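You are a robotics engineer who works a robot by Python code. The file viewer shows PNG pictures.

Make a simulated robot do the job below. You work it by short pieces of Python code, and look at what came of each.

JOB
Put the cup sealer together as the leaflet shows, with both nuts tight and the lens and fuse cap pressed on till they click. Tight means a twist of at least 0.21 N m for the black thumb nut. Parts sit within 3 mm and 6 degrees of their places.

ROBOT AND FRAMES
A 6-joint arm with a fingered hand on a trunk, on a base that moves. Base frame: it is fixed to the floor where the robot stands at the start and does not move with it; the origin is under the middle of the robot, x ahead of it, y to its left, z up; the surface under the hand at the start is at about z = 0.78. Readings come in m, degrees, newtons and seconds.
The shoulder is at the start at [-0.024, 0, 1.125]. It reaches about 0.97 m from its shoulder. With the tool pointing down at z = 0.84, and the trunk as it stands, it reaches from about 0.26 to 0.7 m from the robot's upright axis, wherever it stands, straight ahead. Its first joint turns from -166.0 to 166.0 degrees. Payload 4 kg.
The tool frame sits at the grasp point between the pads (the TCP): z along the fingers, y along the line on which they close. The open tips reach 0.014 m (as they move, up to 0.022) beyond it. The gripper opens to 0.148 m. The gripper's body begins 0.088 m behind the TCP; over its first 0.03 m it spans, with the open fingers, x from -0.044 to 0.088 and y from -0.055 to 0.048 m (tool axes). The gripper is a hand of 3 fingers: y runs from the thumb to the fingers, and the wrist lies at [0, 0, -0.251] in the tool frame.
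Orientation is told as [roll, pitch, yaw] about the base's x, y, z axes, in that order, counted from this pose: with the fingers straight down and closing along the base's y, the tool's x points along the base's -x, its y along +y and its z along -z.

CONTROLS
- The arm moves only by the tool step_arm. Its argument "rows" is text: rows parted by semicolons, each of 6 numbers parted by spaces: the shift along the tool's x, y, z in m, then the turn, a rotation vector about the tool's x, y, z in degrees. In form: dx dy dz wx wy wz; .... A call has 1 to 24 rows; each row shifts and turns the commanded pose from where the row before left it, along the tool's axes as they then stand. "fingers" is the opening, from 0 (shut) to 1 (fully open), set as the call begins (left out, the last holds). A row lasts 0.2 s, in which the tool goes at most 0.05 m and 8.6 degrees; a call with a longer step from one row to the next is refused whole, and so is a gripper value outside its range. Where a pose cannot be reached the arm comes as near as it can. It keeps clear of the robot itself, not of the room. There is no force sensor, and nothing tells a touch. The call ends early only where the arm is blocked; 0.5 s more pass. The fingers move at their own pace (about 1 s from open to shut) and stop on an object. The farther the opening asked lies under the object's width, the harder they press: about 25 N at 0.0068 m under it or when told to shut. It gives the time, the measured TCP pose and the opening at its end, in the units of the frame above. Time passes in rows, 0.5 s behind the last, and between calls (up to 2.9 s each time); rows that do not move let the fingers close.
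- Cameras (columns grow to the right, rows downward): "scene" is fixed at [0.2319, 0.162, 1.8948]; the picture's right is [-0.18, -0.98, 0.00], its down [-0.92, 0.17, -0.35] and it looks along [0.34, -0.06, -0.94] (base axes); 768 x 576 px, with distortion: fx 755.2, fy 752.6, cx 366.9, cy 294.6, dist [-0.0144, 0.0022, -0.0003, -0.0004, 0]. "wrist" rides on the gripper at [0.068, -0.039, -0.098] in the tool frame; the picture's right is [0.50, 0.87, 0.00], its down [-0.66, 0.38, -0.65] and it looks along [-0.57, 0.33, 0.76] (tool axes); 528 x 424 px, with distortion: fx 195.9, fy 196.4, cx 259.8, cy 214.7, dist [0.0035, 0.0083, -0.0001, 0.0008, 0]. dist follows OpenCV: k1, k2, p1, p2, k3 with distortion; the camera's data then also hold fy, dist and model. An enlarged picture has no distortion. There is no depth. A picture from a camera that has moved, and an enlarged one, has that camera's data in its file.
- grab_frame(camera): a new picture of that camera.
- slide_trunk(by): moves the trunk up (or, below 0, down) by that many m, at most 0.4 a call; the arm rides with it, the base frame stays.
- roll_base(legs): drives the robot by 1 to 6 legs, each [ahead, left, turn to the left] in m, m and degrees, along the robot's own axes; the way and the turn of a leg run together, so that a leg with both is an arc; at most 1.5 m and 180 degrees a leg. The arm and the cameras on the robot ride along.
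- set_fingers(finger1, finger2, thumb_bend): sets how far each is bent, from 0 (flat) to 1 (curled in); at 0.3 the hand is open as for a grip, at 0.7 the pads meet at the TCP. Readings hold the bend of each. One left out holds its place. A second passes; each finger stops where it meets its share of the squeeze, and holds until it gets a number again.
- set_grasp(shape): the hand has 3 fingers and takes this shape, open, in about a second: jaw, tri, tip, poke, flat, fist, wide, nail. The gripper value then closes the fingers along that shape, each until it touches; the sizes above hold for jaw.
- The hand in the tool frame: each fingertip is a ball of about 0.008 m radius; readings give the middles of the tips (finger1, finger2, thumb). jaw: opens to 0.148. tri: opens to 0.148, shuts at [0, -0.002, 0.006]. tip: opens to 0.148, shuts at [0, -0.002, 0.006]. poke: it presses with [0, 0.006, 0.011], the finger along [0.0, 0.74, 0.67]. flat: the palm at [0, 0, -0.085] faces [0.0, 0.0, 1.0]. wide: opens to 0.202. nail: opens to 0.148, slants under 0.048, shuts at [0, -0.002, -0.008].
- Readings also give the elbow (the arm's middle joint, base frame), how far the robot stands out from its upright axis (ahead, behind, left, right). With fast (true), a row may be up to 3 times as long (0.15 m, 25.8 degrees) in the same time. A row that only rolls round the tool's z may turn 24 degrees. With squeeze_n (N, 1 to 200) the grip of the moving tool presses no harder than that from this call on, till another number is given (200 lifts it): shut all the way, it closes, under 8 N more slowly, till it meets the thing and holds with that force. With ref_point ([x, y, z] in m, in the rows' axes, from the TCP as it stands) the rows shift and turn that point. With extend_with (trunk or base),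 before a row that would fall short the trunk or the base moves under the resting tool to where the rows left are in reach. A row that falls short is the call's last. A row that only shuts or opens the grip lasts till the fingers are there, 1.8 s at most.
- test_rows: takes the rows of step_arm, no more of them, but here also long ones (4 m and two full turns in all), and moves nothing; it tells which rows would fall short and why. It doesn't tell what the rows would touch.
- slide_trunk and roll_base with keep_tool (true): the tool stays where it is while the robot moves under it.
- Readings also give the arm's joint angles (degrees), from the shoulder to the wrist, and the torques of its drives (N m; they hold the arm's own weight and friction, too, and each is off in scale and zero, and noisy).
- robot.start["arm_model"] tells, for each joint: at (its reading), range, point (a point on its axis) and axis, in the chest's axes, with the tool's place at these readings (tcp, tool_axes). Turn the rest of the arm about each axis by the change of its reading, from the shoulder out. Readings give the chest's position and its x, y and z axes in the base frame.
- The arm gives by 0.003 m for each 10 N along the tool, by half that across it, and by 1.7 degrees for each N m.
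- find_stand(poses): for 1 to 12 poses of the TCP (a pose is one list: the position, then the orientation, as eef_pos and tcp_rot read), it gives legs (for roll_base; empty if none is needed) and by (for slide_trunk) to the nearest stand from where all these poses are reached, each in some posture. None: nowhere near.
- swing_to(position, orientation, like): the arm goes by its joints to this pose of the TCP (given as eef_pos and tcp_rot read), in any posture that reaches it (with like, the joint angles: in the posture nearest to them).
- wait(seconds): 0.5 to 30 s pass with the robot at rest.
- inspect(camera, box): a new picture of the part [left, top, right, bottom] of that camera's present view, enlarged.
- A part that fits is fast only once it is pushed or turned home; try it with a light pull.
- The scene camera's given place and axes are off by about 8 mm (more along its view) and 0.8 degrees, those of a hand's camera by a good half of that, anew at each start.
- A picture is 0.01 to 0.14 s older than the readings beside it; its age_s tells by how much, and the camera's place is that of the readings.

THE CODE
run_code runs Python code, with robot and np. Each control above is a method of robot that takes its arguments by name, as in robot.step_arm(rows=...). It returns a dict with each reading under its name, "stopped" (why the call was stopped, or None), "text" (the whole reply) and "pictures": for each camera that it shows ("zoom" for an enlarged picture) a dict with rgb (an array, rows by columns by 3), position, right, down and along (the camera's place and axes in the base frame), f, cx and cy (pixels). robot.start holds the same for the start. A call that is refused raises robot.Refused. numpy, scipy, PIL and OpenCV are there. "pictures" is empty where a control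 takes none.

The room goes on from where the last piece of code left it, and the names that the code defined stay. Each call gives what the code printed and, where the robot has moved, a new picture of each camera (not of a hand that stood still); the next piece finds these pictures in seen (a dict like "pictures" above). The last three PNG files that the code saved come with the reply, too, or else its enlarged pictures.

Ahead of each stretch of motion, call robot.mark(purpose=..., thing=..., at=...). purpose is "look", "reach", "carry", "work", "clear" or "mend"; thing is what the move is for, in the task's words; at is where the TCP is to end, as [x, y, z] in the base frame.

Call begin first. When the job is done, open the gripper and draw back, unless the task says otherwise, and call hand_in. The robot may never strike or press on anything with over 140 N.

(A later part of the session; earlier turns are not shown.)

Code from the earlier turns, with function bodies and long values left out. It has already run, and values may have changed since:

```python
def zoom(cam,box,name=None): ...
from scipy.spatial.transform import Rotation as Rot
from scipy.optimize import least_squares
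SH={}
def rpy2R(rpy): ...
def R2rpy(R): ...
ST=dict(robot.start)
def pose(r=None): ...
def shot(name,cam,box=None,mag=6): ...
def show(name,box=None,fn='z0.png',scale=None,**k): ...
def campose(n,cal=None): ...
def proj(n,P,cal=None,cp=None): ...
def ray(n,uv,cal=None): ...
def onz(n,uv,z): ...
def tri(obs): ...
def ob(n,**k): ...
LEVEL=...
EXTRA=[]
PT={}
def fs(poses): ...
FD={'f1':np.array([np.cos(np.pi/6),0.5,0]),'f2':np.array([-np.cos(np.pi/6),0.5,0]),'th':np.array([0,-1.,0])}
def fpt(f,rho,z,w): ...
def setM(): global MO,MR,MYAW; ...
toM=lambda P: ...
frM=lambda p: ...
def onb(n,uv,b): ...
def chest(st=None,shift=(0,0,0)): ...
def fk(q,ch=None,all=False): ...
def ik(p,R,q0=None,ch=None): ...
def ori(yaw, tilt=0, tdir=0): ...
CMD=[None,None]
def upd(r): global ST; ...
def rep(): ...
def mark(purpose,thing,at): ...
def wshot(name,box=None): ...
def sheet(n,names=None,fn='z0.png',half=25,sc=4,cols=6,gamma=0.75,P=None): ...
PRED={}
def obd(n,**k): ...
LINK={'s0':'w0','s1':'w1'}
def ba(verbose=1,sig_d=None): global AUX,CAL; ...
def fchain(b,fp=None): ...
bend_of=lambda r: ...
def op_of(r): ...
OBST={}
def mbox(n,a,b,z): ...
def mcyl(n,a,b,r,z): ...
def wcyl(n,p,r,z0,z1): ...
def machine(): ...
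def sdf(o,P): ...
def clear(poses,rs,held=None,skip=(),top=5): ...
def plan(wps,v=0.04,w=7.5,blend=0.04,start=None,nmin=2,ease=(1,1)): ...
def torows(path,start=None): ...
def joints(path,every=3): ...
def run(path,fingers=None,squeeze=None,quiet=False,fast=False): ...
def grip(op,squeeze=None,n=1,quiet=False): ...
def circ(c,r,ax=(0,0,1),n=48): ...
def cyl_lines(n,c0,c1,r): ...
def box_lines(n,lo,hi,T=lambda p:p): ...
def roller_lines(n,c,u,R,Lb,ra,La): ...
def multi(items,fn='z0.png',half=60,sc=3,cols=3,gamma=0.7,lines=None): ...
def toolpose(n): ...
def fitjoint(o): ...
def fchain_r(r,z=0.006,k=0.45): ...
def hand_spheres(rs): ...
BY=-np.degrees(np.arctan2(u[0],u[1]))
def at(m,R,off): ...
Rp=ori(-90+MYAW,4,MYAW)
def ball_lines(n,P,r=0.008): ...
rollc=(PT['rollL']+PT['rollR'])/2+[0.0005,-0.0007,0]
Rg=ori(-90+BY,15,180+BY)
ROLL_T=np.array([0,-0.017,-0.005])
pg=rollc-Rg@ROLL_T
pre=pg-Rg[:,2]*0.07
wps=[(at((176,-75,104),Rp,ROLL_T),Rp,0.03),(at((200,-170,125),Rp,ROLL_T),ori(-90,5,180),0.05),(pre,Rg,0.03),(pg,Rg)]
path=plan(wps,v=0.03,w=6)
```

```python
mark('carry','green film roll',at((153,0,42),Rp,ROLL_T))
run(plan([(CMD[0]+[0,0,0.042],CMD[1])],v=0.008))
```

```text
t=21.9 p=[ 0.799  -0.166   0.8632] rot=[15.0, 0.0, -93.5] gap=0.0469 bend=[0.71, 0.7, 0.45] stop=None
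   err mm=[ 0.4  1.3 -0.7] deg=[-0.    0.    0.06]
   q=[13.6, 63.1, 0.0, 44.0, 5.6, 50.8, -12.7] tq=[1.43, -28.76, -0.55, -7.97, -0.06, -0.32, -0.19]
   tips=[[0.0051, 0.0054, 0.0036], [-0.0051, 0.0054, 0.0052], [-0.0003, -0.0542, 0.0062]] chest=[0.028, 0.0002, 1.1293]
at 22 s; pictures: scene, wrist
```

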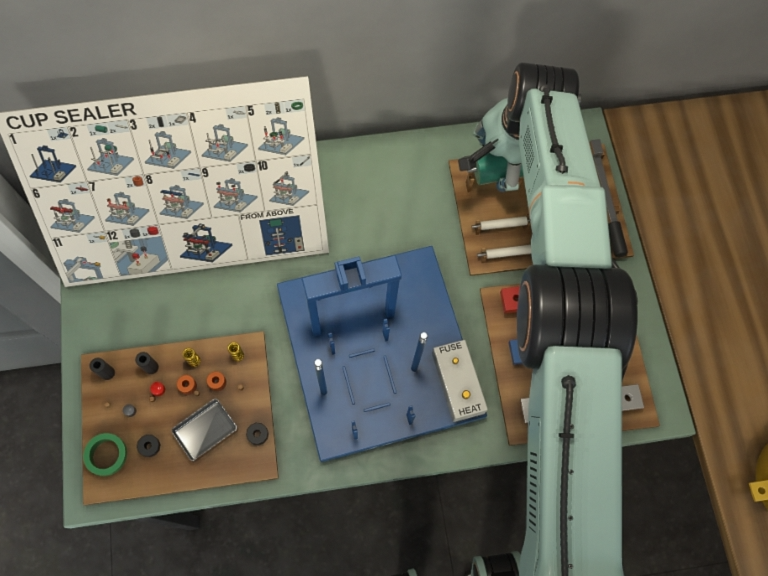

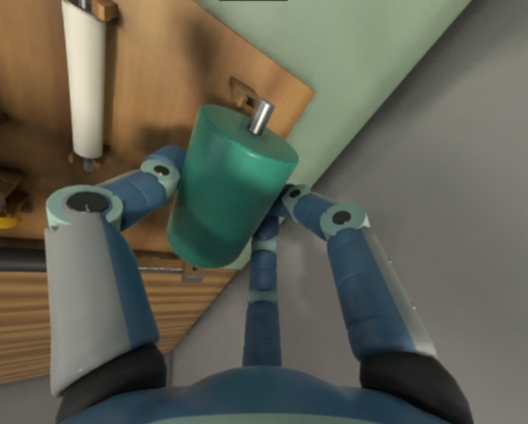

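```python
wshot('w5',[40,0,400,300]); shot('s5','scene',[440,110,568,290]); LINK['s5']='w5'
tp,tR=toolpose('w5')
show('w5',[700,400,2200,1800],fn='z0.png',scale=0.75,lines=ball_lines('w5',tp+np.array(ST['fingertips'])@tR.T),gamma=0.6)
show('s5',[2640,680,3400,1720],fn='z1.png',scale=1.1,gamma=0.7)
```

```text
w5 mount as told [ 0.0672 -0.041  -0.0986] [-0.07  0.09  0.14]
at 22 s; pictures: z0.png, z1.png
```

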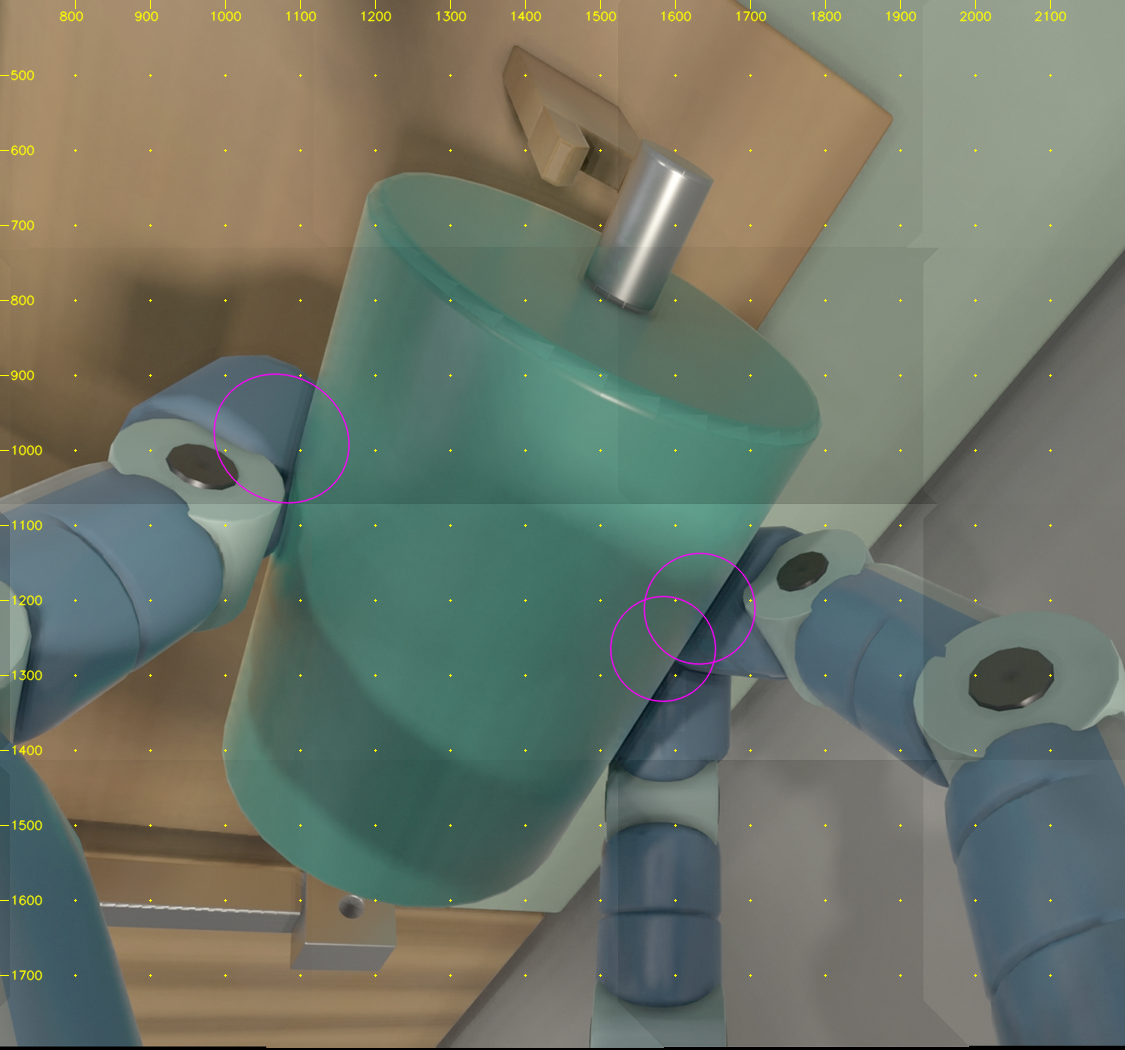

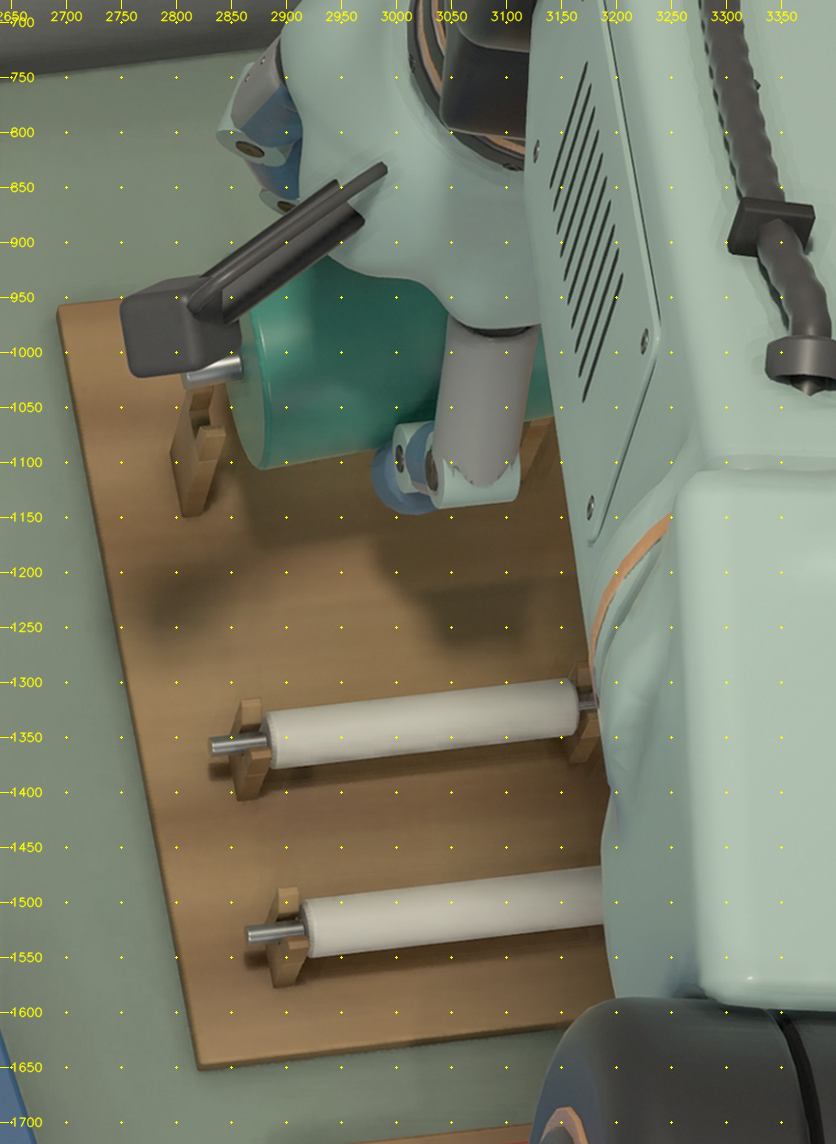

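```python
from scipy.ndimage import map_coordinates
def pdist(L,q):
    A=L[:-1];B=L[1:];d=B-A; t=np.clip(((q-A)*d).sum(1)/np.maximum((d*d).sum(1),1e-12),0,1); F=A+d*t[:,None]; D=np.linalg.norm(q-F,axis=1); j=D.argmin()
    nn=np.array([-d[j,1],d[j,0]])/max(np.linalg.norm(d[j]),1e-9); return float(np.sign((q-F[j])@nn)*D[j]),F[j],nn
def snap(n,q,nn,w=5,sg=1.0):
    im=SH[n]['img']; ts=np.arange(-w-3,w+3.01,0.25); tt=np.array([nn[1],-nn[0]]); pr=0
    x0,y0=int(q[0])-w-12,int(q[1])-w-12; sub=np.sqrt(im[max(y0,0):y0+2*w+25,max(x0,0):x0+2*w+25].astype(np.float32)); x0=max(x0,0);y0=max(y0,0)
    for o in(-3,-1.5,0,1.5,3):
        P=q+ts[:,None]*nn+o*tt; pr=pr+np.stack([map_coordinates(sub[...,c],[P[:,1]-y0,P[:,0]-x0],order=1,mode='nearest') for c in range(3)],1)
    from scipy.ndimage import gaussian_filter1d
    g=np.linalg.norm(gaussian_filter1d(pr,4*sg,axis=0,order=1),axis=1); g[np.abs(ts)>w]=0
    return q+ts[g.argmax()]*nn
def fitc(model,x0,picks,w=4,prior=None,verbose=True):
    # model(x,n)->list of polylines ; picks: (n, curve index, uv) ; curve index may be a point (polyline of length 1)
    def res(x,pk):
        M={n:model(x,n) for n in {p[0] for p in pk}}; r=[]
        for n,i,q in pk:
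            L=np.atleast_2d(M[n][i]); r+= list(L[0]-q) if len(L)==1 else [pdist(L,np.array(q,float))[0]]
        return np.r_[r,prior(x) if prior else []]
    s=least_squares(res,x0,args=(picks,),x_scale=1e-3,loss='soft_l1',f_scale=2)
    if w:
        M={n:model(s.x,n) for n in {p[0] for p in picks}}; pk=[]
        for n,i,q in picks:
            L=np.atleast_2d(M[n][i])
            pk.append((n,i,q if len(L)==1 else snap(n,np.array(q,float),pdist(L,np.array(q,float))[2],w)))
        s=least_squares(res,s.x,args=(pk,),x_scale=1e-3,loss='soft_l1',f_scale=1)
    if verbose:
        try: sd=np.sqrt(np.diag(np.linalg.inv(s.jac.T@s.jac)))
        except Exception: sd=0
        print('fit',(s.x*1e3).round(2),'sd',np.round(sd*1e3,2),'\n  res',s.fun.round(1))
    return s.x
def rollmodel(x,n):
    tp,tR=toolpose(n); c=tp+tR@x[:3]; u=tR@np.array([1,x[3],x[4]]); u/=np.linalg.norm(u); R=x[5]
    return cyl_lines(n,c-u*0.0367,c+u*0.0367,R)+cyl_lines(n,c-u*0.052,c+u*0.052,0.004)+[proj(n,c+u*0.052)[None]]
x=np.array([0,-0.024,-0.012,0,0,0.0257]); M=rollmodel(x,'w5'); print(M[2],M[3],M[6],M[7])
ROLLPK=[(2,(1180,700)),(2,(1150,815)),(2,(1127,905)),(2,(1040,1228)),(2,(1008,1345)),(3,(1772,1005)),(3,(1720,1080)),(3,(1500,1440)),(3,(1455,1513)),
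 (1,(1247,629)),(1,(1367,653)),(1,(1480,700)),(1,(1687,816)),(1,(1793,953)),(0,(1070,1545)),(0,(1273,1609)),(0,(1007,1453)),(0,(1380,1585)),(6,(1520,680)),(6,(1490,742)),(7,(1625,690)),(7,(1590,770)),(8,(1603,616))]
if M[2][0,0]>M[3][0,0]: ROLLPK=[({2:3,3:2,6:7,7:6}.get(i,i),q) for i,q in ROLLPK]
xr=fitc(rollmodel,x,[('w5',i,q) for i,q in ROLLPK],w=5)
show('w5',[900,500,1900,1700],fn='z0.png',scale=0.85,lines=rollmodel(xr,'w5')[:8],gamma=0.6)
show('s5',[2740,880,3200,1200],fn='z1.png',scale=2,gamma=0.7,lines=rollmodel(xr,'s5')[:8])
```

```text
[[1387.2265 1604.6266]
 [1804.1104 1103.2022]] [[ 961.801  1389.5122]
 [1200.7667  715.6565]] [[1197.1501 1543.884 ]
 [1696.9255  731.5779]] [[1135.1713 1512.9215]
 [1598.1565  662.512 ]]
fit [  2.51 -24.64  -5.34 -68.47  49.88  25.58] sd [0.14 0.06 0.32 1.08 4.53 0.11] 
  res [  0.7   0.4   0.2  -0.2  -0.1  -0.4  -0.2   0.9   0.9   0.1   3.2   3.6   4.3  -4.5   2.5   0.1   0.2  -0.3   4.9   1.6  -1.1  -0.9   6.1 -16.5]
at 22 s; pictures: z0.png, z1.png
```

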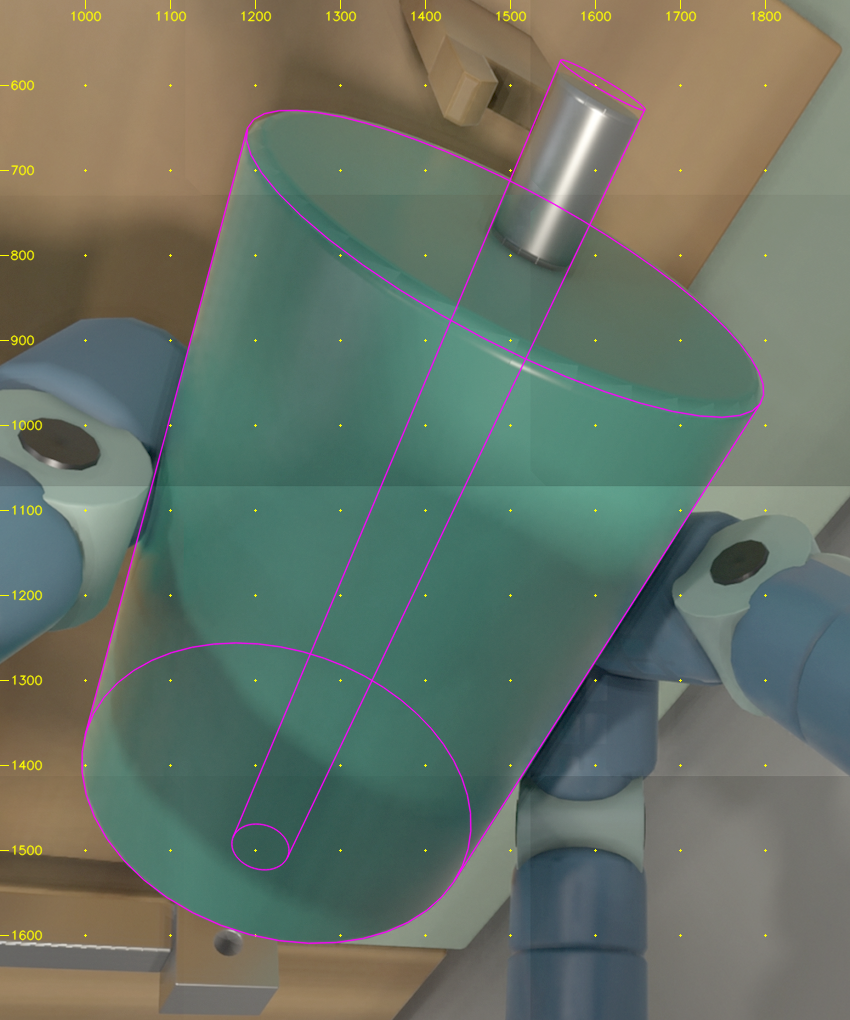

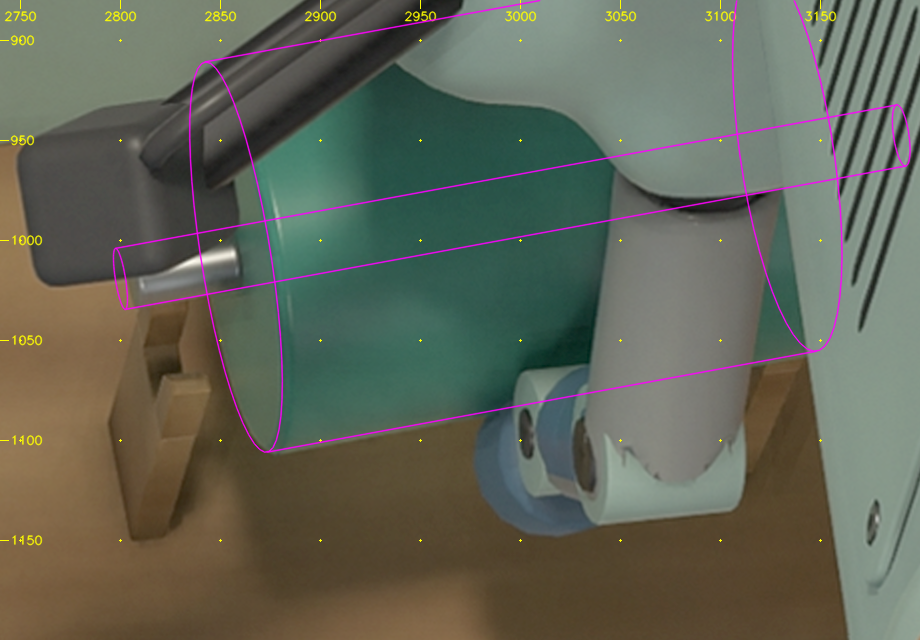

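```python
def rollmodel(x,n):
    tp,tR=toolpose(n); c=tp+tR@x[:3]; u=tR@np.array([1,x[3],x[4]]); u/=np.linalg.norm(u); R=x[5]
    if n[0]=='s': c=c+x[8:11]
    return cyl_lines(n,c-u*x[6],c+u*x[6],R)+cyl_lines(n,c-u*x[7],c+u*x[7],0.004)+[proj(n,c+u*x[7])[None]]
x=np.r_[xr,0.0367,0.052,0,0,0]; M=rollmodel(x,'s5'); k=2 if M[2][0,1]>M[3][0,1] else 3
pk=[('w5',i,q) for i,q in ROLLPK]+[('s5',k,q) for q in[(2900,1102),(2930,1097),(2965,1090),(3128,1060)]]+[('s5',8,(2808,1016)),('s5',1,(2851,1065)),('s5',1,(2862,1094))]
pri=lambda x:np.r_[(x[7]-0.0519)/0.0002,(x[5]-0.0257)/0.0002,(x[6]-0.0365)/0.0006,x[8:11]/0.0008]
xr=fitc(rollmodel,x,pk,w=4,prior=pri)
show('w5',[900,500,1900,1700],fn='z0.png',scale=0.85,lines=rollmodel(xr,'w5')[:8],gamma=0.6)
def align(u_tool,u_world,Rn):
    a=Rn@u_tool; a/=np.linalg.norm(a); ax=np.cross(a,u_world); return Rot.from_rotvec(ax/max(np.linalg.norm(ax),1e-12)*np.arcsin(min(1,np.linalg.norm(ax)))).as_matrix()@Rn
def rollheld(x):
    u=np.array([1,x[3],x[4]]); u/=np.linalg.norm(u); c=x[:3]
    return np.array([[*(c+u*t),0.026] for t in(-0.012,0,0.012)]+[[*(c+u*t),0.004] for t in(-0.048,0.048)]+[[*p,0.003] for t in(-0.034,0.034) for p in circ(c+u*t,0.023,u,12)])
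ROLL_T=xr[:3]; Rp=align(np.array([1,xr[3],xr[4]]),MR[:,1],ori(-90+MYAW,3,MYAW)); print(R2rpy(Rp))
wps=[(CMD[0]+[-0.012,0,0.03],CMD[1],0.03),(at((185,-150,105),Rp,ROLL_T),Rp,0.06),(at((166,-70,92),Rp,ROLL_T),Rp,0.03),(at((162,0,86),Rp,ROLL_T),Rp)]
path=plan(wps,v=0.024,w=4); joints(path)
clear(plan(wps,v=0.005,w=2),[0.008,0.008,0.054],rollheld(xr),top=7)
clear([(at((153,0,z),Rp,ROLL_T),Rp) for z in range(82,41,-5)],[0.008,0.008,0.054],top=5)
```

```text
fit [  1.24 -24.35  -3.58 -67.96  47.81  26.02  37.67  51.88   0.03  -0.68   0.18] sd [0.25 0.09 0.46 1.01 4.67 0.15 0.16 0.19 0.41 0.29 0.73] 
  res [ 0.1 -0.2 -0.1 -0.5 -0.4 -0.3 -1.   1.6  2.2 -2.8  0.1  0.6  2.7 -5.9  6.9 -0.8 -0.4 -0.3  3.6  0.3 -0.5 -0.3 -0.8 -0.1 -0.5 -0.2 -0.1  0.1 -1.5  2.2  0.6
  0.3 -0.1  1.6  2.   0.  -0.9  0.2]
[ -3.0887   2.524  -89.3593]
16 rows; q end [-9. 48. 70.  2. 57.  7.] min [ -9.  48.  46.   2.  50. -13.] max [14. 61. 70.  6. 62.  7.] maxstep [2. 3. 4. 1. 2. 2.] err 0.0
clear: [('gfR', np.float64(8.6), 'held', 66), ('gfL', np.float64(9.0), 'held', 68), ('legR', np.float64(10.4), 'th0', 57), ('beam', np.float64(21.2), 'th0', 61), ('leaflet4', np.float64(23.1), 'body', 68), ('clevis', np.float64(25.0), 'cam', 59), ('leaflet5', np.float64(25.6), 'body', 68)]
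clear: [('beam', np.float64(14.6), 'cam', 1), ('leaflet3', np.float64(19.0), 'body', 8), ('clevis', np.float64(19.7), 'body', 0), ('legL', np.float64(21.7), 'cam', 4), ('base', np.float64(22.6), 'f22', 8)]
at 22 s; pictures: z0.png
```

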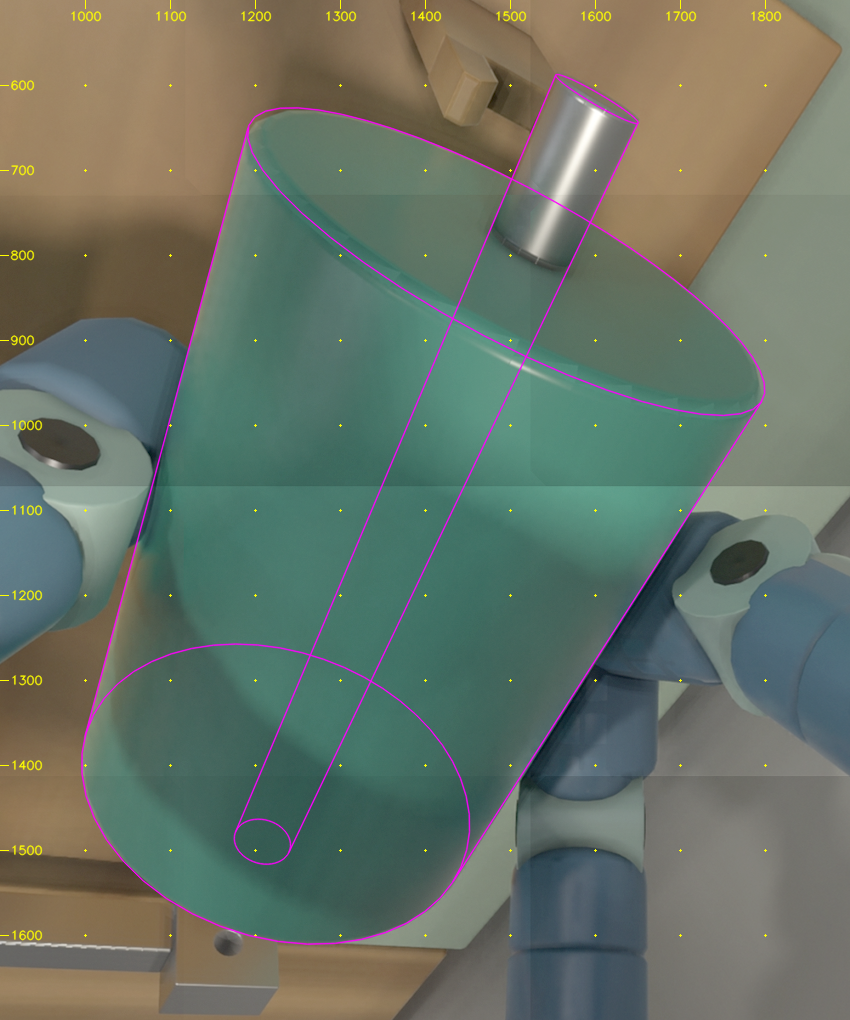

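```python
wps=[(CMD[0]+[-0.012,0,0.03],CMD[1],0.03),(at((185,-150,105),Rp,ROLL_T),Rp,0.06),(at((168,-65,94),Rp,ROLL_T),Rp,0.03),(at((160,-15,88),Rp,ROLL_T),Rp,0.02),(at((153,-0.5,82),Rp,ROLL_T),Rp)]
path=plan(wps,v=0.022,w=4); clear(plan(wps,v=0.005,w=2),[0.008,0.008,0.054],rollheld(xr),top=4)
run(path)
wshot('w6',[0,0,440,300])
x=xr.copy()
show('w6',[0,0,2640,1800],fn='z0.png',scale=0.45,lines=rollmodel(x,'w6')[:8],gamma=0.7)
sheet('w6',['gfkL','gfkR','rfkR','fuse','redL','plun','bsfl','pc1','barL'],'z1.png',half=50,sc=2.0.__int__(),cols=5)
```

```text
clear: [('gfR', np.float64(5.0), 'held', 67), ('gfL', np.float64(5.6), 'held', 68), ('legR', np.float64(10.7), 'th0', 57), ('beam', np.float64(14.7), 'cam', 68)]
t=25.9 p=[0.6609 0.1114 0.8791] rot=[-3.1, 2.6, -89.4] gap=0.0462 bend=[0.71, 0.71, 0.45] stop=None
   err mm=[1.4 1.5 1.4] deg=[ 0.08  0.01 -0.04]
   q=[-9.2, 47.4, 0.0, 72.7, 2.3, 55.2, 7.3] tq=[0.25, -25.34, -0.48, -6.84, 0.08, 0.15, -0.25]
   tips=[[0.0045, 0.0042, 0.0051], [-0.0062, 0.004, 0.0045], [-0.0008, -0.0555, 0.0048]] chest=[0.028, 0.0004, 1.1293]
w6 mount as told [ 0.0688 -0.0412 -0.0968] [0.18 0.07 0.06]
at 26 s; pictures: scene, wrist, z0.png, z1.png
```

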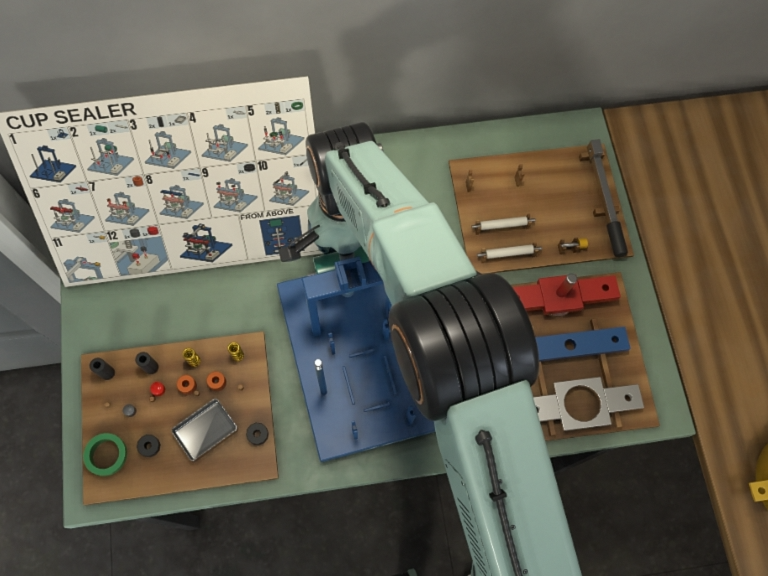

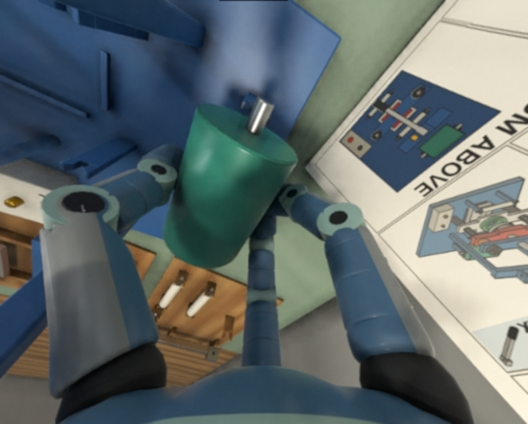

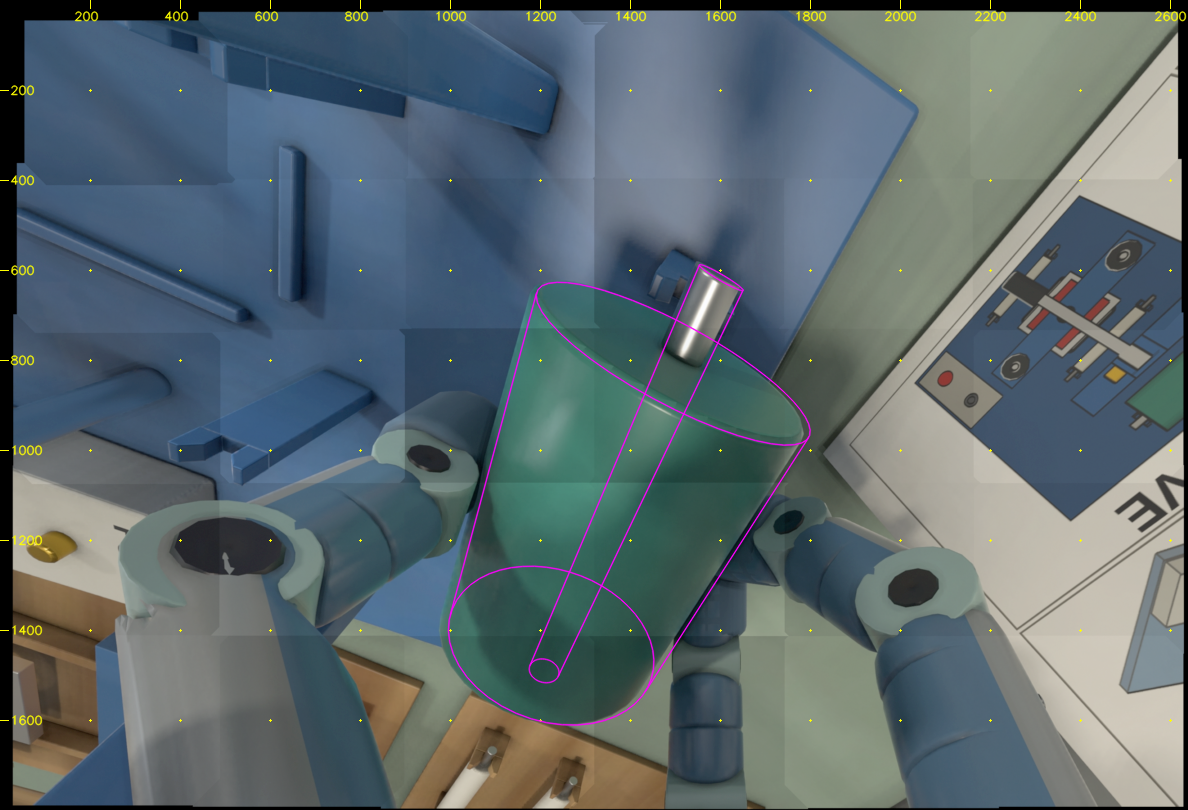

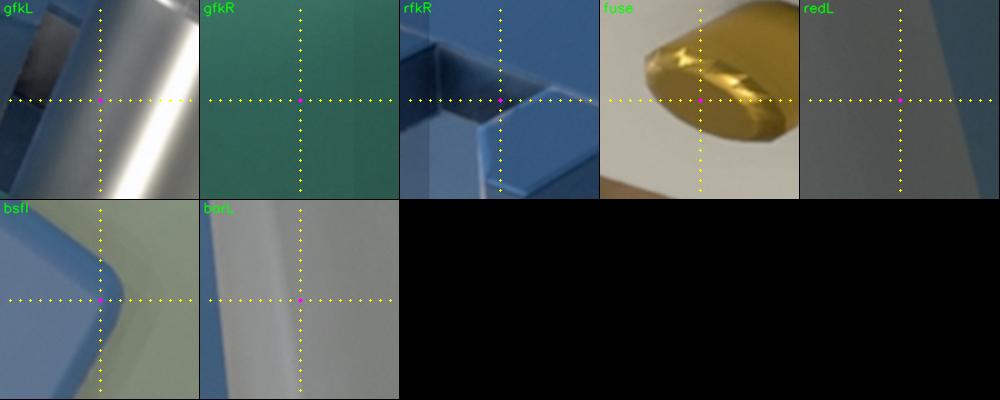

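```python
multi([('w4',(1470,560)),('w4',(1985,250)),('w4',(2322,457)),('w4',(1975,817)),('w4',(705,510)),('w6',(1490,620)),('w6',(2020,250)),('w6',(2397,434)),('w6',(2036,850)),('w6',(645,645))],'z0.png',half=60,sc=2.2,cols=5,gamma=0.6)
multi([('w6',(1600,620)),('w6',(1525,780)),('w6',(510,1005)),('w4',(566,825)),('w6',(890,240)),('w4',(950,160))],'z1.png',half=70,sc=2.6,cols=3,gamma=0.6)
```

```text
at 26 s; pictures: z0.png, z1.png
```

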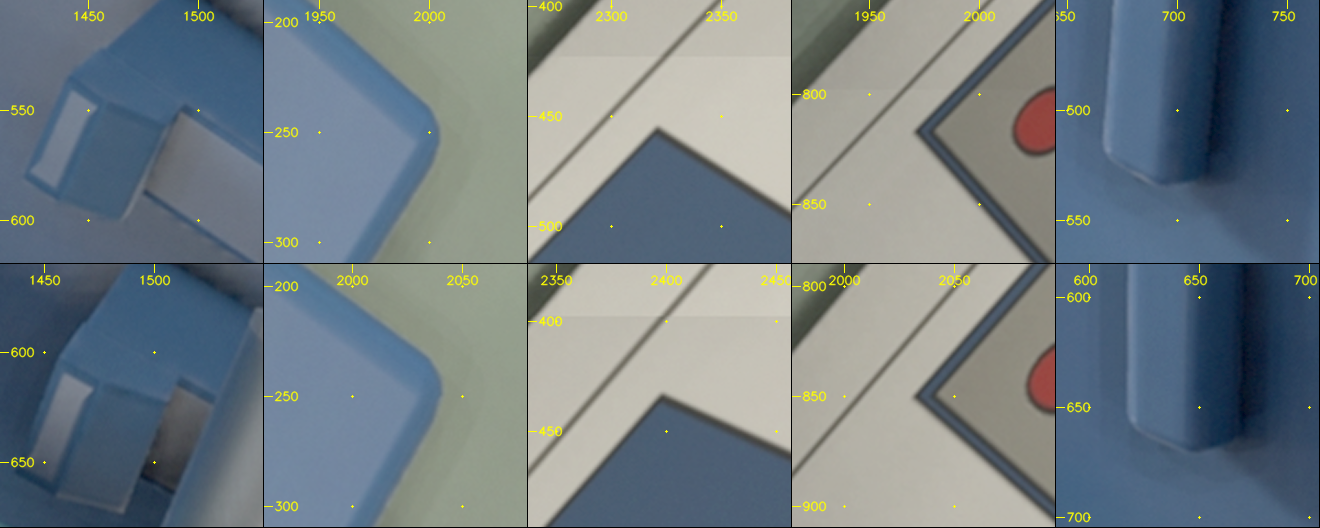

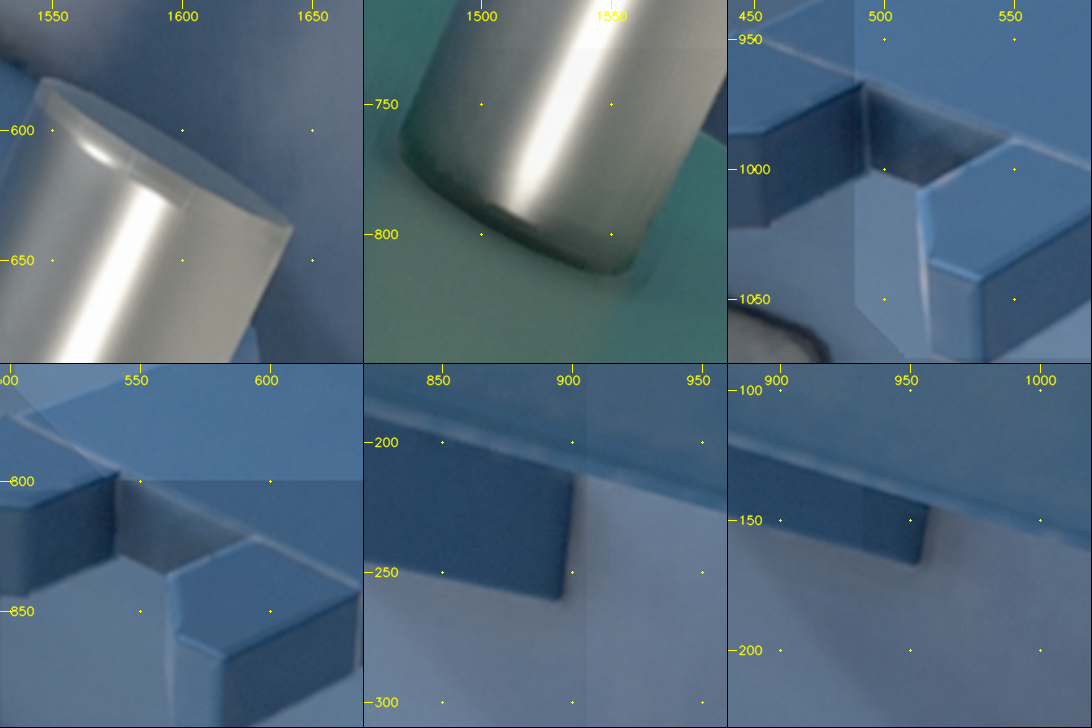

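```python
ob('w4',gpL=(1440,561.5),bsi=(1993,254),lfA=(2320.5,455.5),lfB=(1971,817),rfLf=(954,167),rfkR=(566,824.5))
ob('w6',gpL=(1459,635),bsi=(2029,249),lfA=(2398,433),lfB=(2032,850),rfLf=(896.5,261),rfkR=(521,993.5))
ob('s0',lfA=(1595,1531),lfB=(1826,1502))
obd('w6',fuse=(6.5,3.5))
LEVEL[8]=['bsfl','bsfr','bsnl','bsnr']; LEVEL.append(['bsi','rfLf']); EXTRA.append(lambda D,cal:(D['bsi'][2]-D['bsfl'][2]-0.0004)/0.0003)
SIGD=(0.0008,0.1)
ba(); machine()
for a in 'gfkL gfkR gpL rfkR rfLf'.split(): print(a,(toM(PT[a])*1e3).round(1))
def refit(model,x,picks,n,ws=(12,5),prior=None):
    for w in ws:
        M=model(x,n); pk=[]
        for i,q in picks:
            L=np.atleast_2d(M[i])
            if len(L)==1: pk.append((n,i,q)); continue
            _,F,nn=pdist(L,np.array(q,float)); pk.append((n,i,snap(n,F,nn,w)))
        x=fitc(model,x,pk,w=0,prior=prior,verbose=(w==ws[-1]))
    return x,pk
def rollmodel2(x,n):
    tp,tR=toolpose(n); c=tp+tR@x[:3]; u=tR@np.array([1,x[3],x[4]]); u/=np.linalg.norm(u); R=x[5]
    return cyl_lines(n,c-u*(x[6]-0.001),c+u*(x[6]-0.001),R-0.0004)[:2]+cyl_lines(n,c-u*x[6],c+u*x[6],R)[2:]+cyl_lines(n,c-u*x[7],c+u*x[7],x[8])+[proj(n,c+u*x[7])[None],proj(n,circ(c+u*x[6],x[8],u))]
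pri=lambda x:np.r_[(x[7]-0.0519)/0.0002,(x[5]-0.0258)/0.0002,(x[6]-0.0377)/0.0006,(x[8]-0.004)/0.0003]
PK=ROLLPK[:-1]+[(8,(1594.5,608)),(9,(1500,792)),(9,(1530,808))]
x6,pk=refit(rollmodel2,np.r_[xr[:8]+[0,-0.001,0,0,0,0,0,0],0.004],PK,'w6',prior=pri)
show('w6',[900,500,1900,1700],fn='z0.png',scale=0.85,lines=rollmodel2(x6,'w6')[:8],pts={i:p[2] for i,p in enumerate(pk)},gamma=0.6)
tp,tR=toolpose('w6'); c=tp+tR@x6[:3]; u=tR@np.array([1,x6[3],x6[4]]); print(toM(c)*1e3,u@MR, (tp-CMD[0])*1e3,np.degrees(Rot.from_matrix(tR@CMD[1].T).as_rotvec()))
```

```text
scene [-3.1 -1.2 10.4] [-0.46  0.77 -0.17] sd [1.5 1.9 2.2] [0.09 0.08 0.07]
wrist [ 67.6 -40.2 -97.5] [-0.02  0.13 -0.1 ] sd [0.4 0.3 1.8] [0.07 0.07 0.08]
aux [ 0.0778 -0.0169  0.0663 -0.0479  0.0084  0.0086] hand res 1.2
w0 [-0.  -0.7  0.1] [ 0.02 -0.01  0.01]
w1 [ 0.3 -0.  -0.5] [ 0.03 -0.01  0.05]
w2 [0.2 0.1 0. ] [0.02 0.01 0.02]
w3 [-0.4  0.6  0.5] [-0.01 -0.   -0.02]
w4 [0.1 0.3 0.3] [ 0.07 -0.05 -0.06]
w6 [-0.1 -0.4 -0.7] [-0.1   0.09 -0.13]
MO [0.4829 0.0987 0.7998] 4.677853212255922 postR sd [0.5 0.7 1.9] span 0.1397683060757783 board 0.7854266970088751
gfkL [153.   41.1  37.8]
gfkR [152.7 -42.3  37.9]
gpL [144.8  42.   54.8]
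rfkR [ 60.4 -41.5  53.1]
rfLf [68.6 39.3  0.4]
fit [  1.54 -25.86  -4.78 -57.31  41.44  25.55  38.59  51.99   3.93] sd [0.25 0.07 0.4  0.96 3.23 0.12 0.15 0.19 0.04] 
  res [ 1.9  1.1  0.6 -0.8 -2.  -1.6 -1.2  1.2  1.6  1.4  1.2  0.4  1.4 -0.1  1.6 -1.7 -0.3  1.3  0.   0.6 -0.3 -0.2  0.6  0.4  2.8  2.6  0.5 -1.3  1.5 -0.2]
[152.9692   0.9704  84.937 ] [0.0141 1.0024 0.0056] [1.3528 1.1459 0.7127] [-0.0196  0.0985 -0.1697]
at 26 s; pictures: z0.png
```

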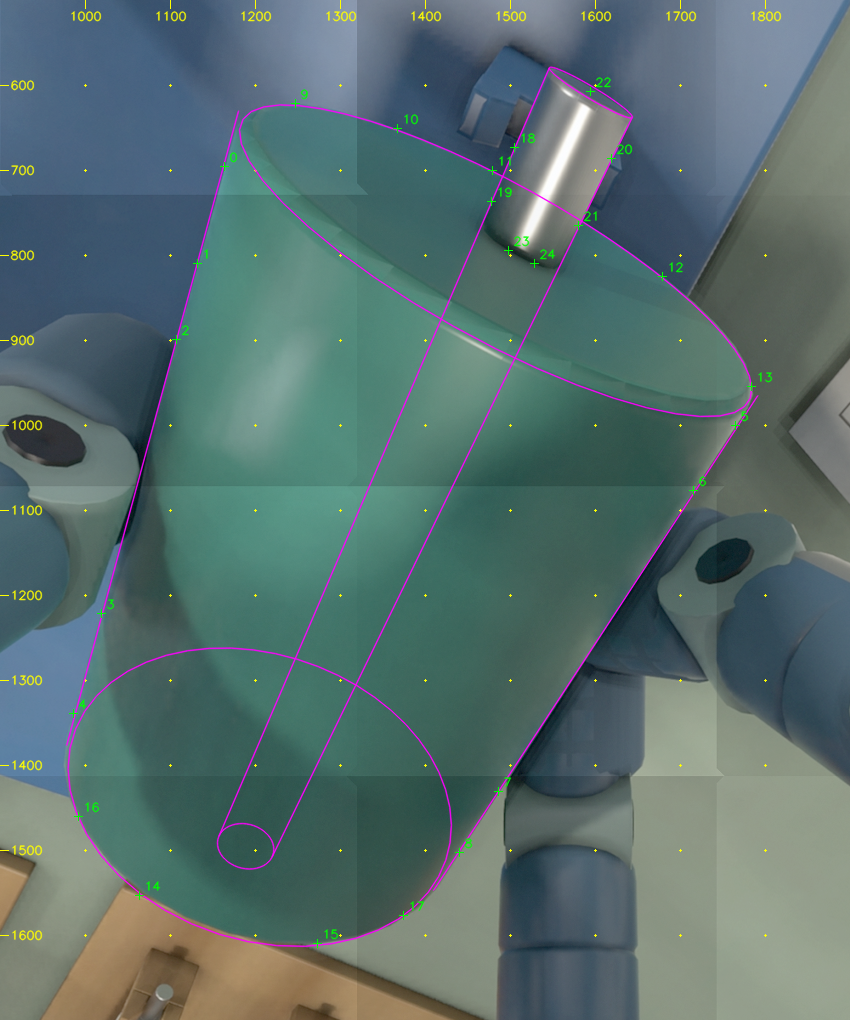

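```python
def bias(n):
    tp,tR=toolpose(n); return tp-CMD[0], tR@CMD[1].T
def cmdfor(world_pt,off,Ract,B):
    return (np.asarray(world_pt)-Ract@off-B[0], B[1].T@Ract)
B=bias('w6'); ROLL_T=x6[:3]; Ra=align(np.array([1,x6[3],x6[4]]),MR[:,1],toolpose('w6')[1])
W=[cmdfor(frM(np.array([152.9,-0.2,z])/1e3),ROLL_T,Ra,B) for z in(82.5,42.5)]
mark('carry','green film roll',W[1][0])
run(plan([W[0]],v=0.003,w=0.6)+plan([W[1]],start=W[0],v=0.006))
wshot('w7',[160,60,330,290])
tp,tR=toolpose('w7')
show('w7',[900,400,2000,1700],fn='z0.png',scale=0.8,lines=rollmodel2(x6,'w7')[:8],gamma=0.6)
```

```text
t=28.7 p=[0.6592 0.109  0.8378] rot=[-3.1, 2.2, -88.6] gap=0.0462 bend=[0.71, 0.71, 0.45] stop=None
   err mm=[-0.3 -0.1  2.5] deg=[-0.01  0.03 -0.05]
   q=[-9.2, 51.3, 0.0, 72.5, 2.0, 51.5, 6.4] tq=[0.81, -23.82, -0.38, -5.54, -0.11, 0.34, -0.22]
   tips=[[0.0048, 0.003, 0.0041], [-0.0059, 0.0028, 0.0042], [0.0003, -0.0563, 0.0048]] chest=[0.028, 0.0004, 1.1294]
w7 mount as told [ 0.0693 -0.0398 -0.0966] [-0.03  0.14  0.04]
at 29 s; pictures: scene, wrist, z0.png
```

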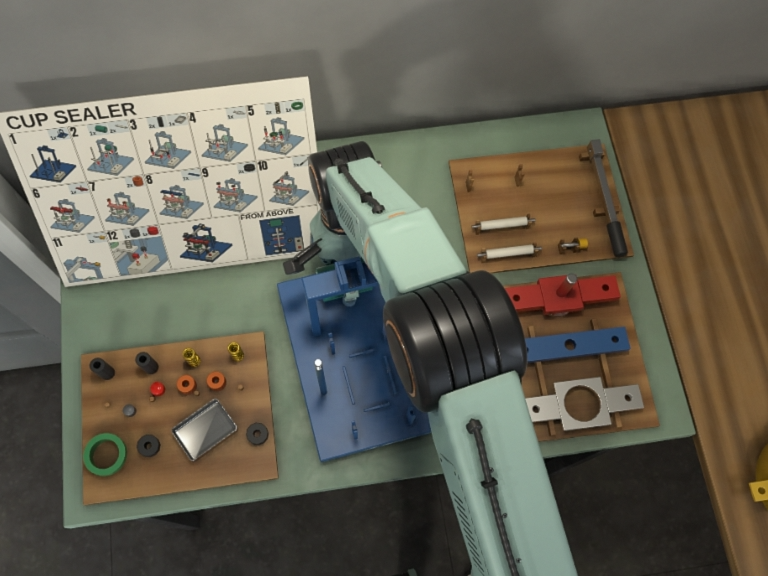

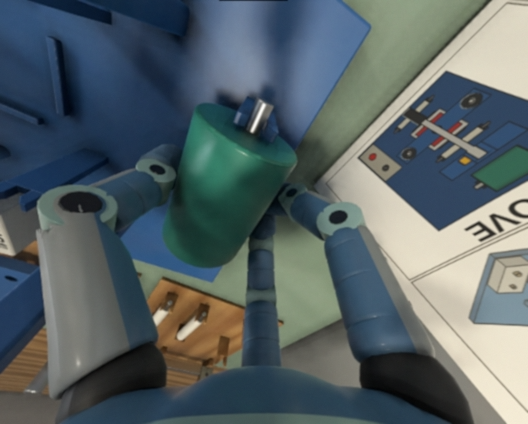

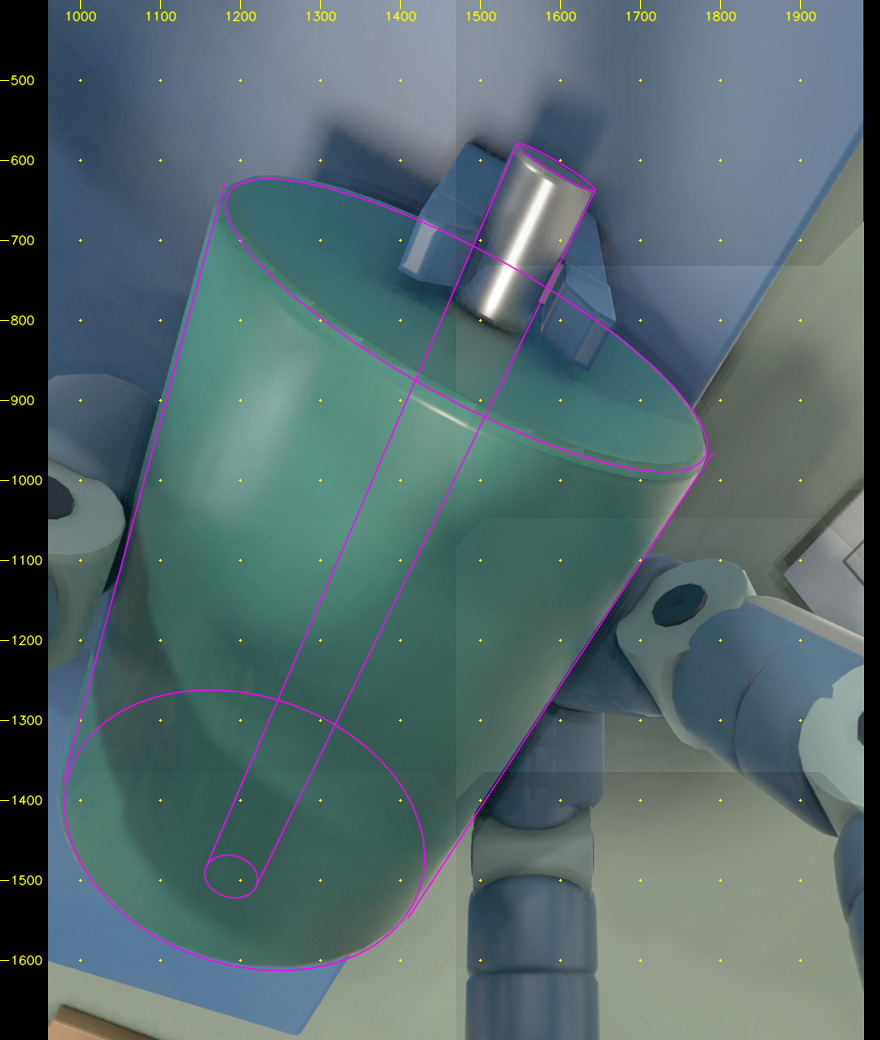

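```python
shot('s7','scene',[440,130,650,280])
P2={a:PT[a] for a in 'r1L r1R r2L r2R pinT levH lev1 b2nl b2nr b2fl'.split()}
sheet('s7',list(P2),'z0.png',half=33,sc=3,cols=5)
def snapshot_pts(names,suffix):
    pass
print({k:v.round(4) for k,v in P2.items()})
```

```text
{'r1L': array([ 0.7048, -0.1084,  0.8049]), 'r1R': array([ 0.698, -0.212,  0.805]), 'r2L': array([ 0.6546, -0.105 ,  0.805 ]), 'r2R': array([ 0.6482, -0.2087,  0.805 ]), 'pinT': array([ 0.6463, -0.2418,  0.8026]), 'levH': array([ 0.8006, -0.3337,  0.8128]), 'lev1': array([ 0.7881, -0.3336,  0.8245]), 'b2nl': array([ 0.6317, -0.0906,  0.7855]), 'b2nr': array([ 0.6142, -0.3591,  0.7856]), 'b2fl': array([ 0.8408, -0.1044,  0.7855])}
at 29 s; pictures: z0.png
```

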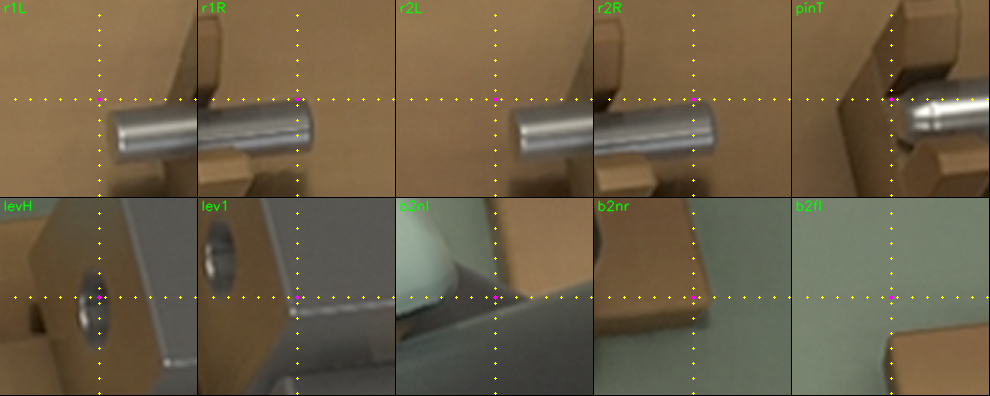

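```python
NEW={a:onz('s7',np.array(PRED['s7'][a])+d,PT[a][2]) for a,d in dict(r1L=(4.3,12.3),r1R=(4.7,9),r2L=(6.3,12.3),r2R=(6.7,9),pinT=(5,7),levH=(-1.7,4),lev1=(-1.5,5),b2nr=(5.3,4),b2fl=(-2,13)).items()}
print({k:((v-PT[k])*1e3).round(1) for k,v in NEW.items()})
def machine():
    mbox('base',(-96,187),(-154,99),(-15,0)); mbox('beam',(83,113),(-63.5,63.5),(174,187)); mbox('clevis',(83,114),(-18,22),(187,214))
    for s,n in((1,'L'),(-1,'R')):
        mbox('leg'+n,(90,106),sorted((s*49,s*63)),(0,174)); mcyl('post'+n,0,s*70,5,(0,175.5))
        mbox('ff'+n,(-80,-64),sorted((s*39,s*44)),(0,66)); mbox('rf'+n,(52,69),sorted((s*39,s*44)),(0,66)); mbox('gf'+n,(143,163),sorted((s*39,s*44)),(0,55))
    mbox('box',(-91,15),(-152,-101),(0,31))
    for i in range(9): mbox('leaflet%d'%i,(223+i*11,300+i*11),(0,430),(-18+i*35,17+i*35))
    OBST['table']=('W',np.array([[0.3,-0.9,0.7],[1.0,0.7,PT['b1nl'][2]]]))
machine()
def capsule(n,A,B,r): OBST[n]=('K',np.array(A),np.array(B),r)
_sdf=sdf
def sdf(o,P):
    if o[0]=='K':
        d=o[2]-o[1]; t=np.clip((P-o[1])@d/(d@d),0,1); return np.linalg.norm(P-o[1]-t[:,None]*d,axis=1)-o[3]
    return _sdf(o,P)
capsule('roll',frM([0.153,-0.03,0.042]),frM([0.153,0.03,0.042]),0.026)
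capsule('r2',NEW['r2L'],NEW['r2R'],0.007)
capsule('plunger',PT['plun']-[0,0,0.007],PT['plun']-[0,0,0.07],0.008)
u=NEW['r1L']-NEW['r1R']; BY1=-np.degrees(np.arctan2(u[0],u[1])); print(BY1)
F2=FD['f2']; RLR_T=F2*0.004+[0,0,0.0045]
Rg=ori(-30+BY1,14,180+BY1); c1=(NEW['r1L']+NEW['r1R'])/2
pg=c1-Rg@RLR_T; pre=pg-Rg[:,2]*0.05
p0,R0c=CMD
back=[(p0+MR@[0.003,0,0.048],R0c,0.015),(p0+MR@[0.016,-0.02,0.058],R0c,0.02),(p0+MR@[0.02,-0.12,0.07],R0c,0.04),(pre+[-0.01,0.03,0.03],ori(-45,11,180),0.04),(pre,Rg)]
path=plan(back,v=0.028,w=7); joints(path)
clear(plan(back,v=0.004,w=1.5),0.064,top=6)
clear([(pg,Rg)],0.04)
```

```text
{'r1L': array([-3.7, -0.1,  0. ]), 'r1R': array([-3. , -0.6,  0. ]), 'r2L': array([-3.7, -0.8,  0. ]), 'r2R': array([-2.8, -1.1,  0. ]), 'pinT': array([-2.2, -0.7,  0. ]), 'levH': array([-1.3,  0.8, -0. ]), 'lev1': array([-1.4,  0.9,  0. ]), 'b2nr': array([-1.5, -1. ,  0. ]), 'b2fl': array([-3.9,  1.6,  0. ])}
-3.3146705894868616
16 rows; q end [ 16.  45.  84.  10.  30. -80.] min [ -9.  42.  67.   1.  30. -80.] max [16. 50. 85. 10. 60.  7.] maxstep [ 2.  2.  3.  2.  4. 10.] err 0.0
clear: [('roll', np.float64(5.6), 'th2', 1), ('leaflet2', np.float64(8.4), 'f12', 21), ('leaflet1', np.float64(8.7), 'f11', 0), ('legR', np.float64(10.1), 'th1', 24), ('leaflet0', np.float64(10.4), 'f12', 0), ('leaflet3', np.float64(13.0), 'f11', 26)]
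clear: [('r2', np.float64(2.3), 'th1', 0), ('table', np.float64(4.3), 'f12', 0), ('plunger', np.float64(39.6), 'cam', 0), ('base', np.float64(63.8), 'f11', 0), ('box', np.float64(122.3), 'cam', 0)]
at 29 s; pictures: none, as the robot has not moved
```

```python
Rg=ori(-30+BY1,11,180+BY1); pg=c1-Rg@RLR_T; pre=pg-Rg[:,2]*0.05
back[-1]=(pre,Rg); back[-2]=(pre+[-0.01,0.03,0.03],ori(-45,9,180),0.04)
clear([(pg,Rg)],0.034)
mark('clear','green film roll',back[1][0])
run([tuple(CMD)]*3+plan(back,v=0.026,w=7),fingers=op_of(0.063))
shot('s8','scene',[280,235,408,331])
wshot('w8',[120,40,440,300])
show('s8',[1700,1420,2440,1980],fn='z0.png',scale=1.4,gamma=0.7,lines=roller_lines('s8',frM([0.153,0,0.042]),MR[:,1],0.0257,0.076,0.004,0.104))
u1=(NEW['r1L']-NEW['r1R'])/np.linalg.norm(NEW['r1L']-NEW['r1R'])
show('w8',[720,240,2640,1800],fn='z1.png',scale=0.55,gamma=0.7,lines=roller_lines('w8',c1,u1,0.0068,0.076,0.0025,0.104))
```

```text
clear: [('r2', np.float64(5.8), 'th1', 0), ('table', np.float64(6.1), 'f12', 0), ('plunger', np.float64(42.7), 'cam', 0), ('base', np.float64(68.3), 'f11', 0), ('box', np.float64(127.5), 'cam', 0)]
t=34.0 p=[ 0.6838 -0.1583  0.8587] rot=[5.5, -9.4, -33.5] gap=0.1114 bend=[0.4, 0.4, 0.4] stop=None
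   err mm=[0.1 1.4 1. ] deg=[0.02 0.12 0.27]
   q=[15.2, 46.4, 0.0, 80.1, 7.2, 35.7, -77.2] tq=[0.8, -24.02, -0.3, -5.81, -0.18, -0.31, -0.21]
   tips=[[0.0539, 0.0324, 0.0055], [-0.0545, 0.0307, 0.0059], [0.0005, -0.0629, 0.006]] chest=[0.028, 0.0002, 1.1293]
w8 mount as told [ 0.0696 -0.0411 -0.0968] [-0.    0.01 -0.01]
at 34 s; pictures: scene, wrist, z0.png, z1.png
```

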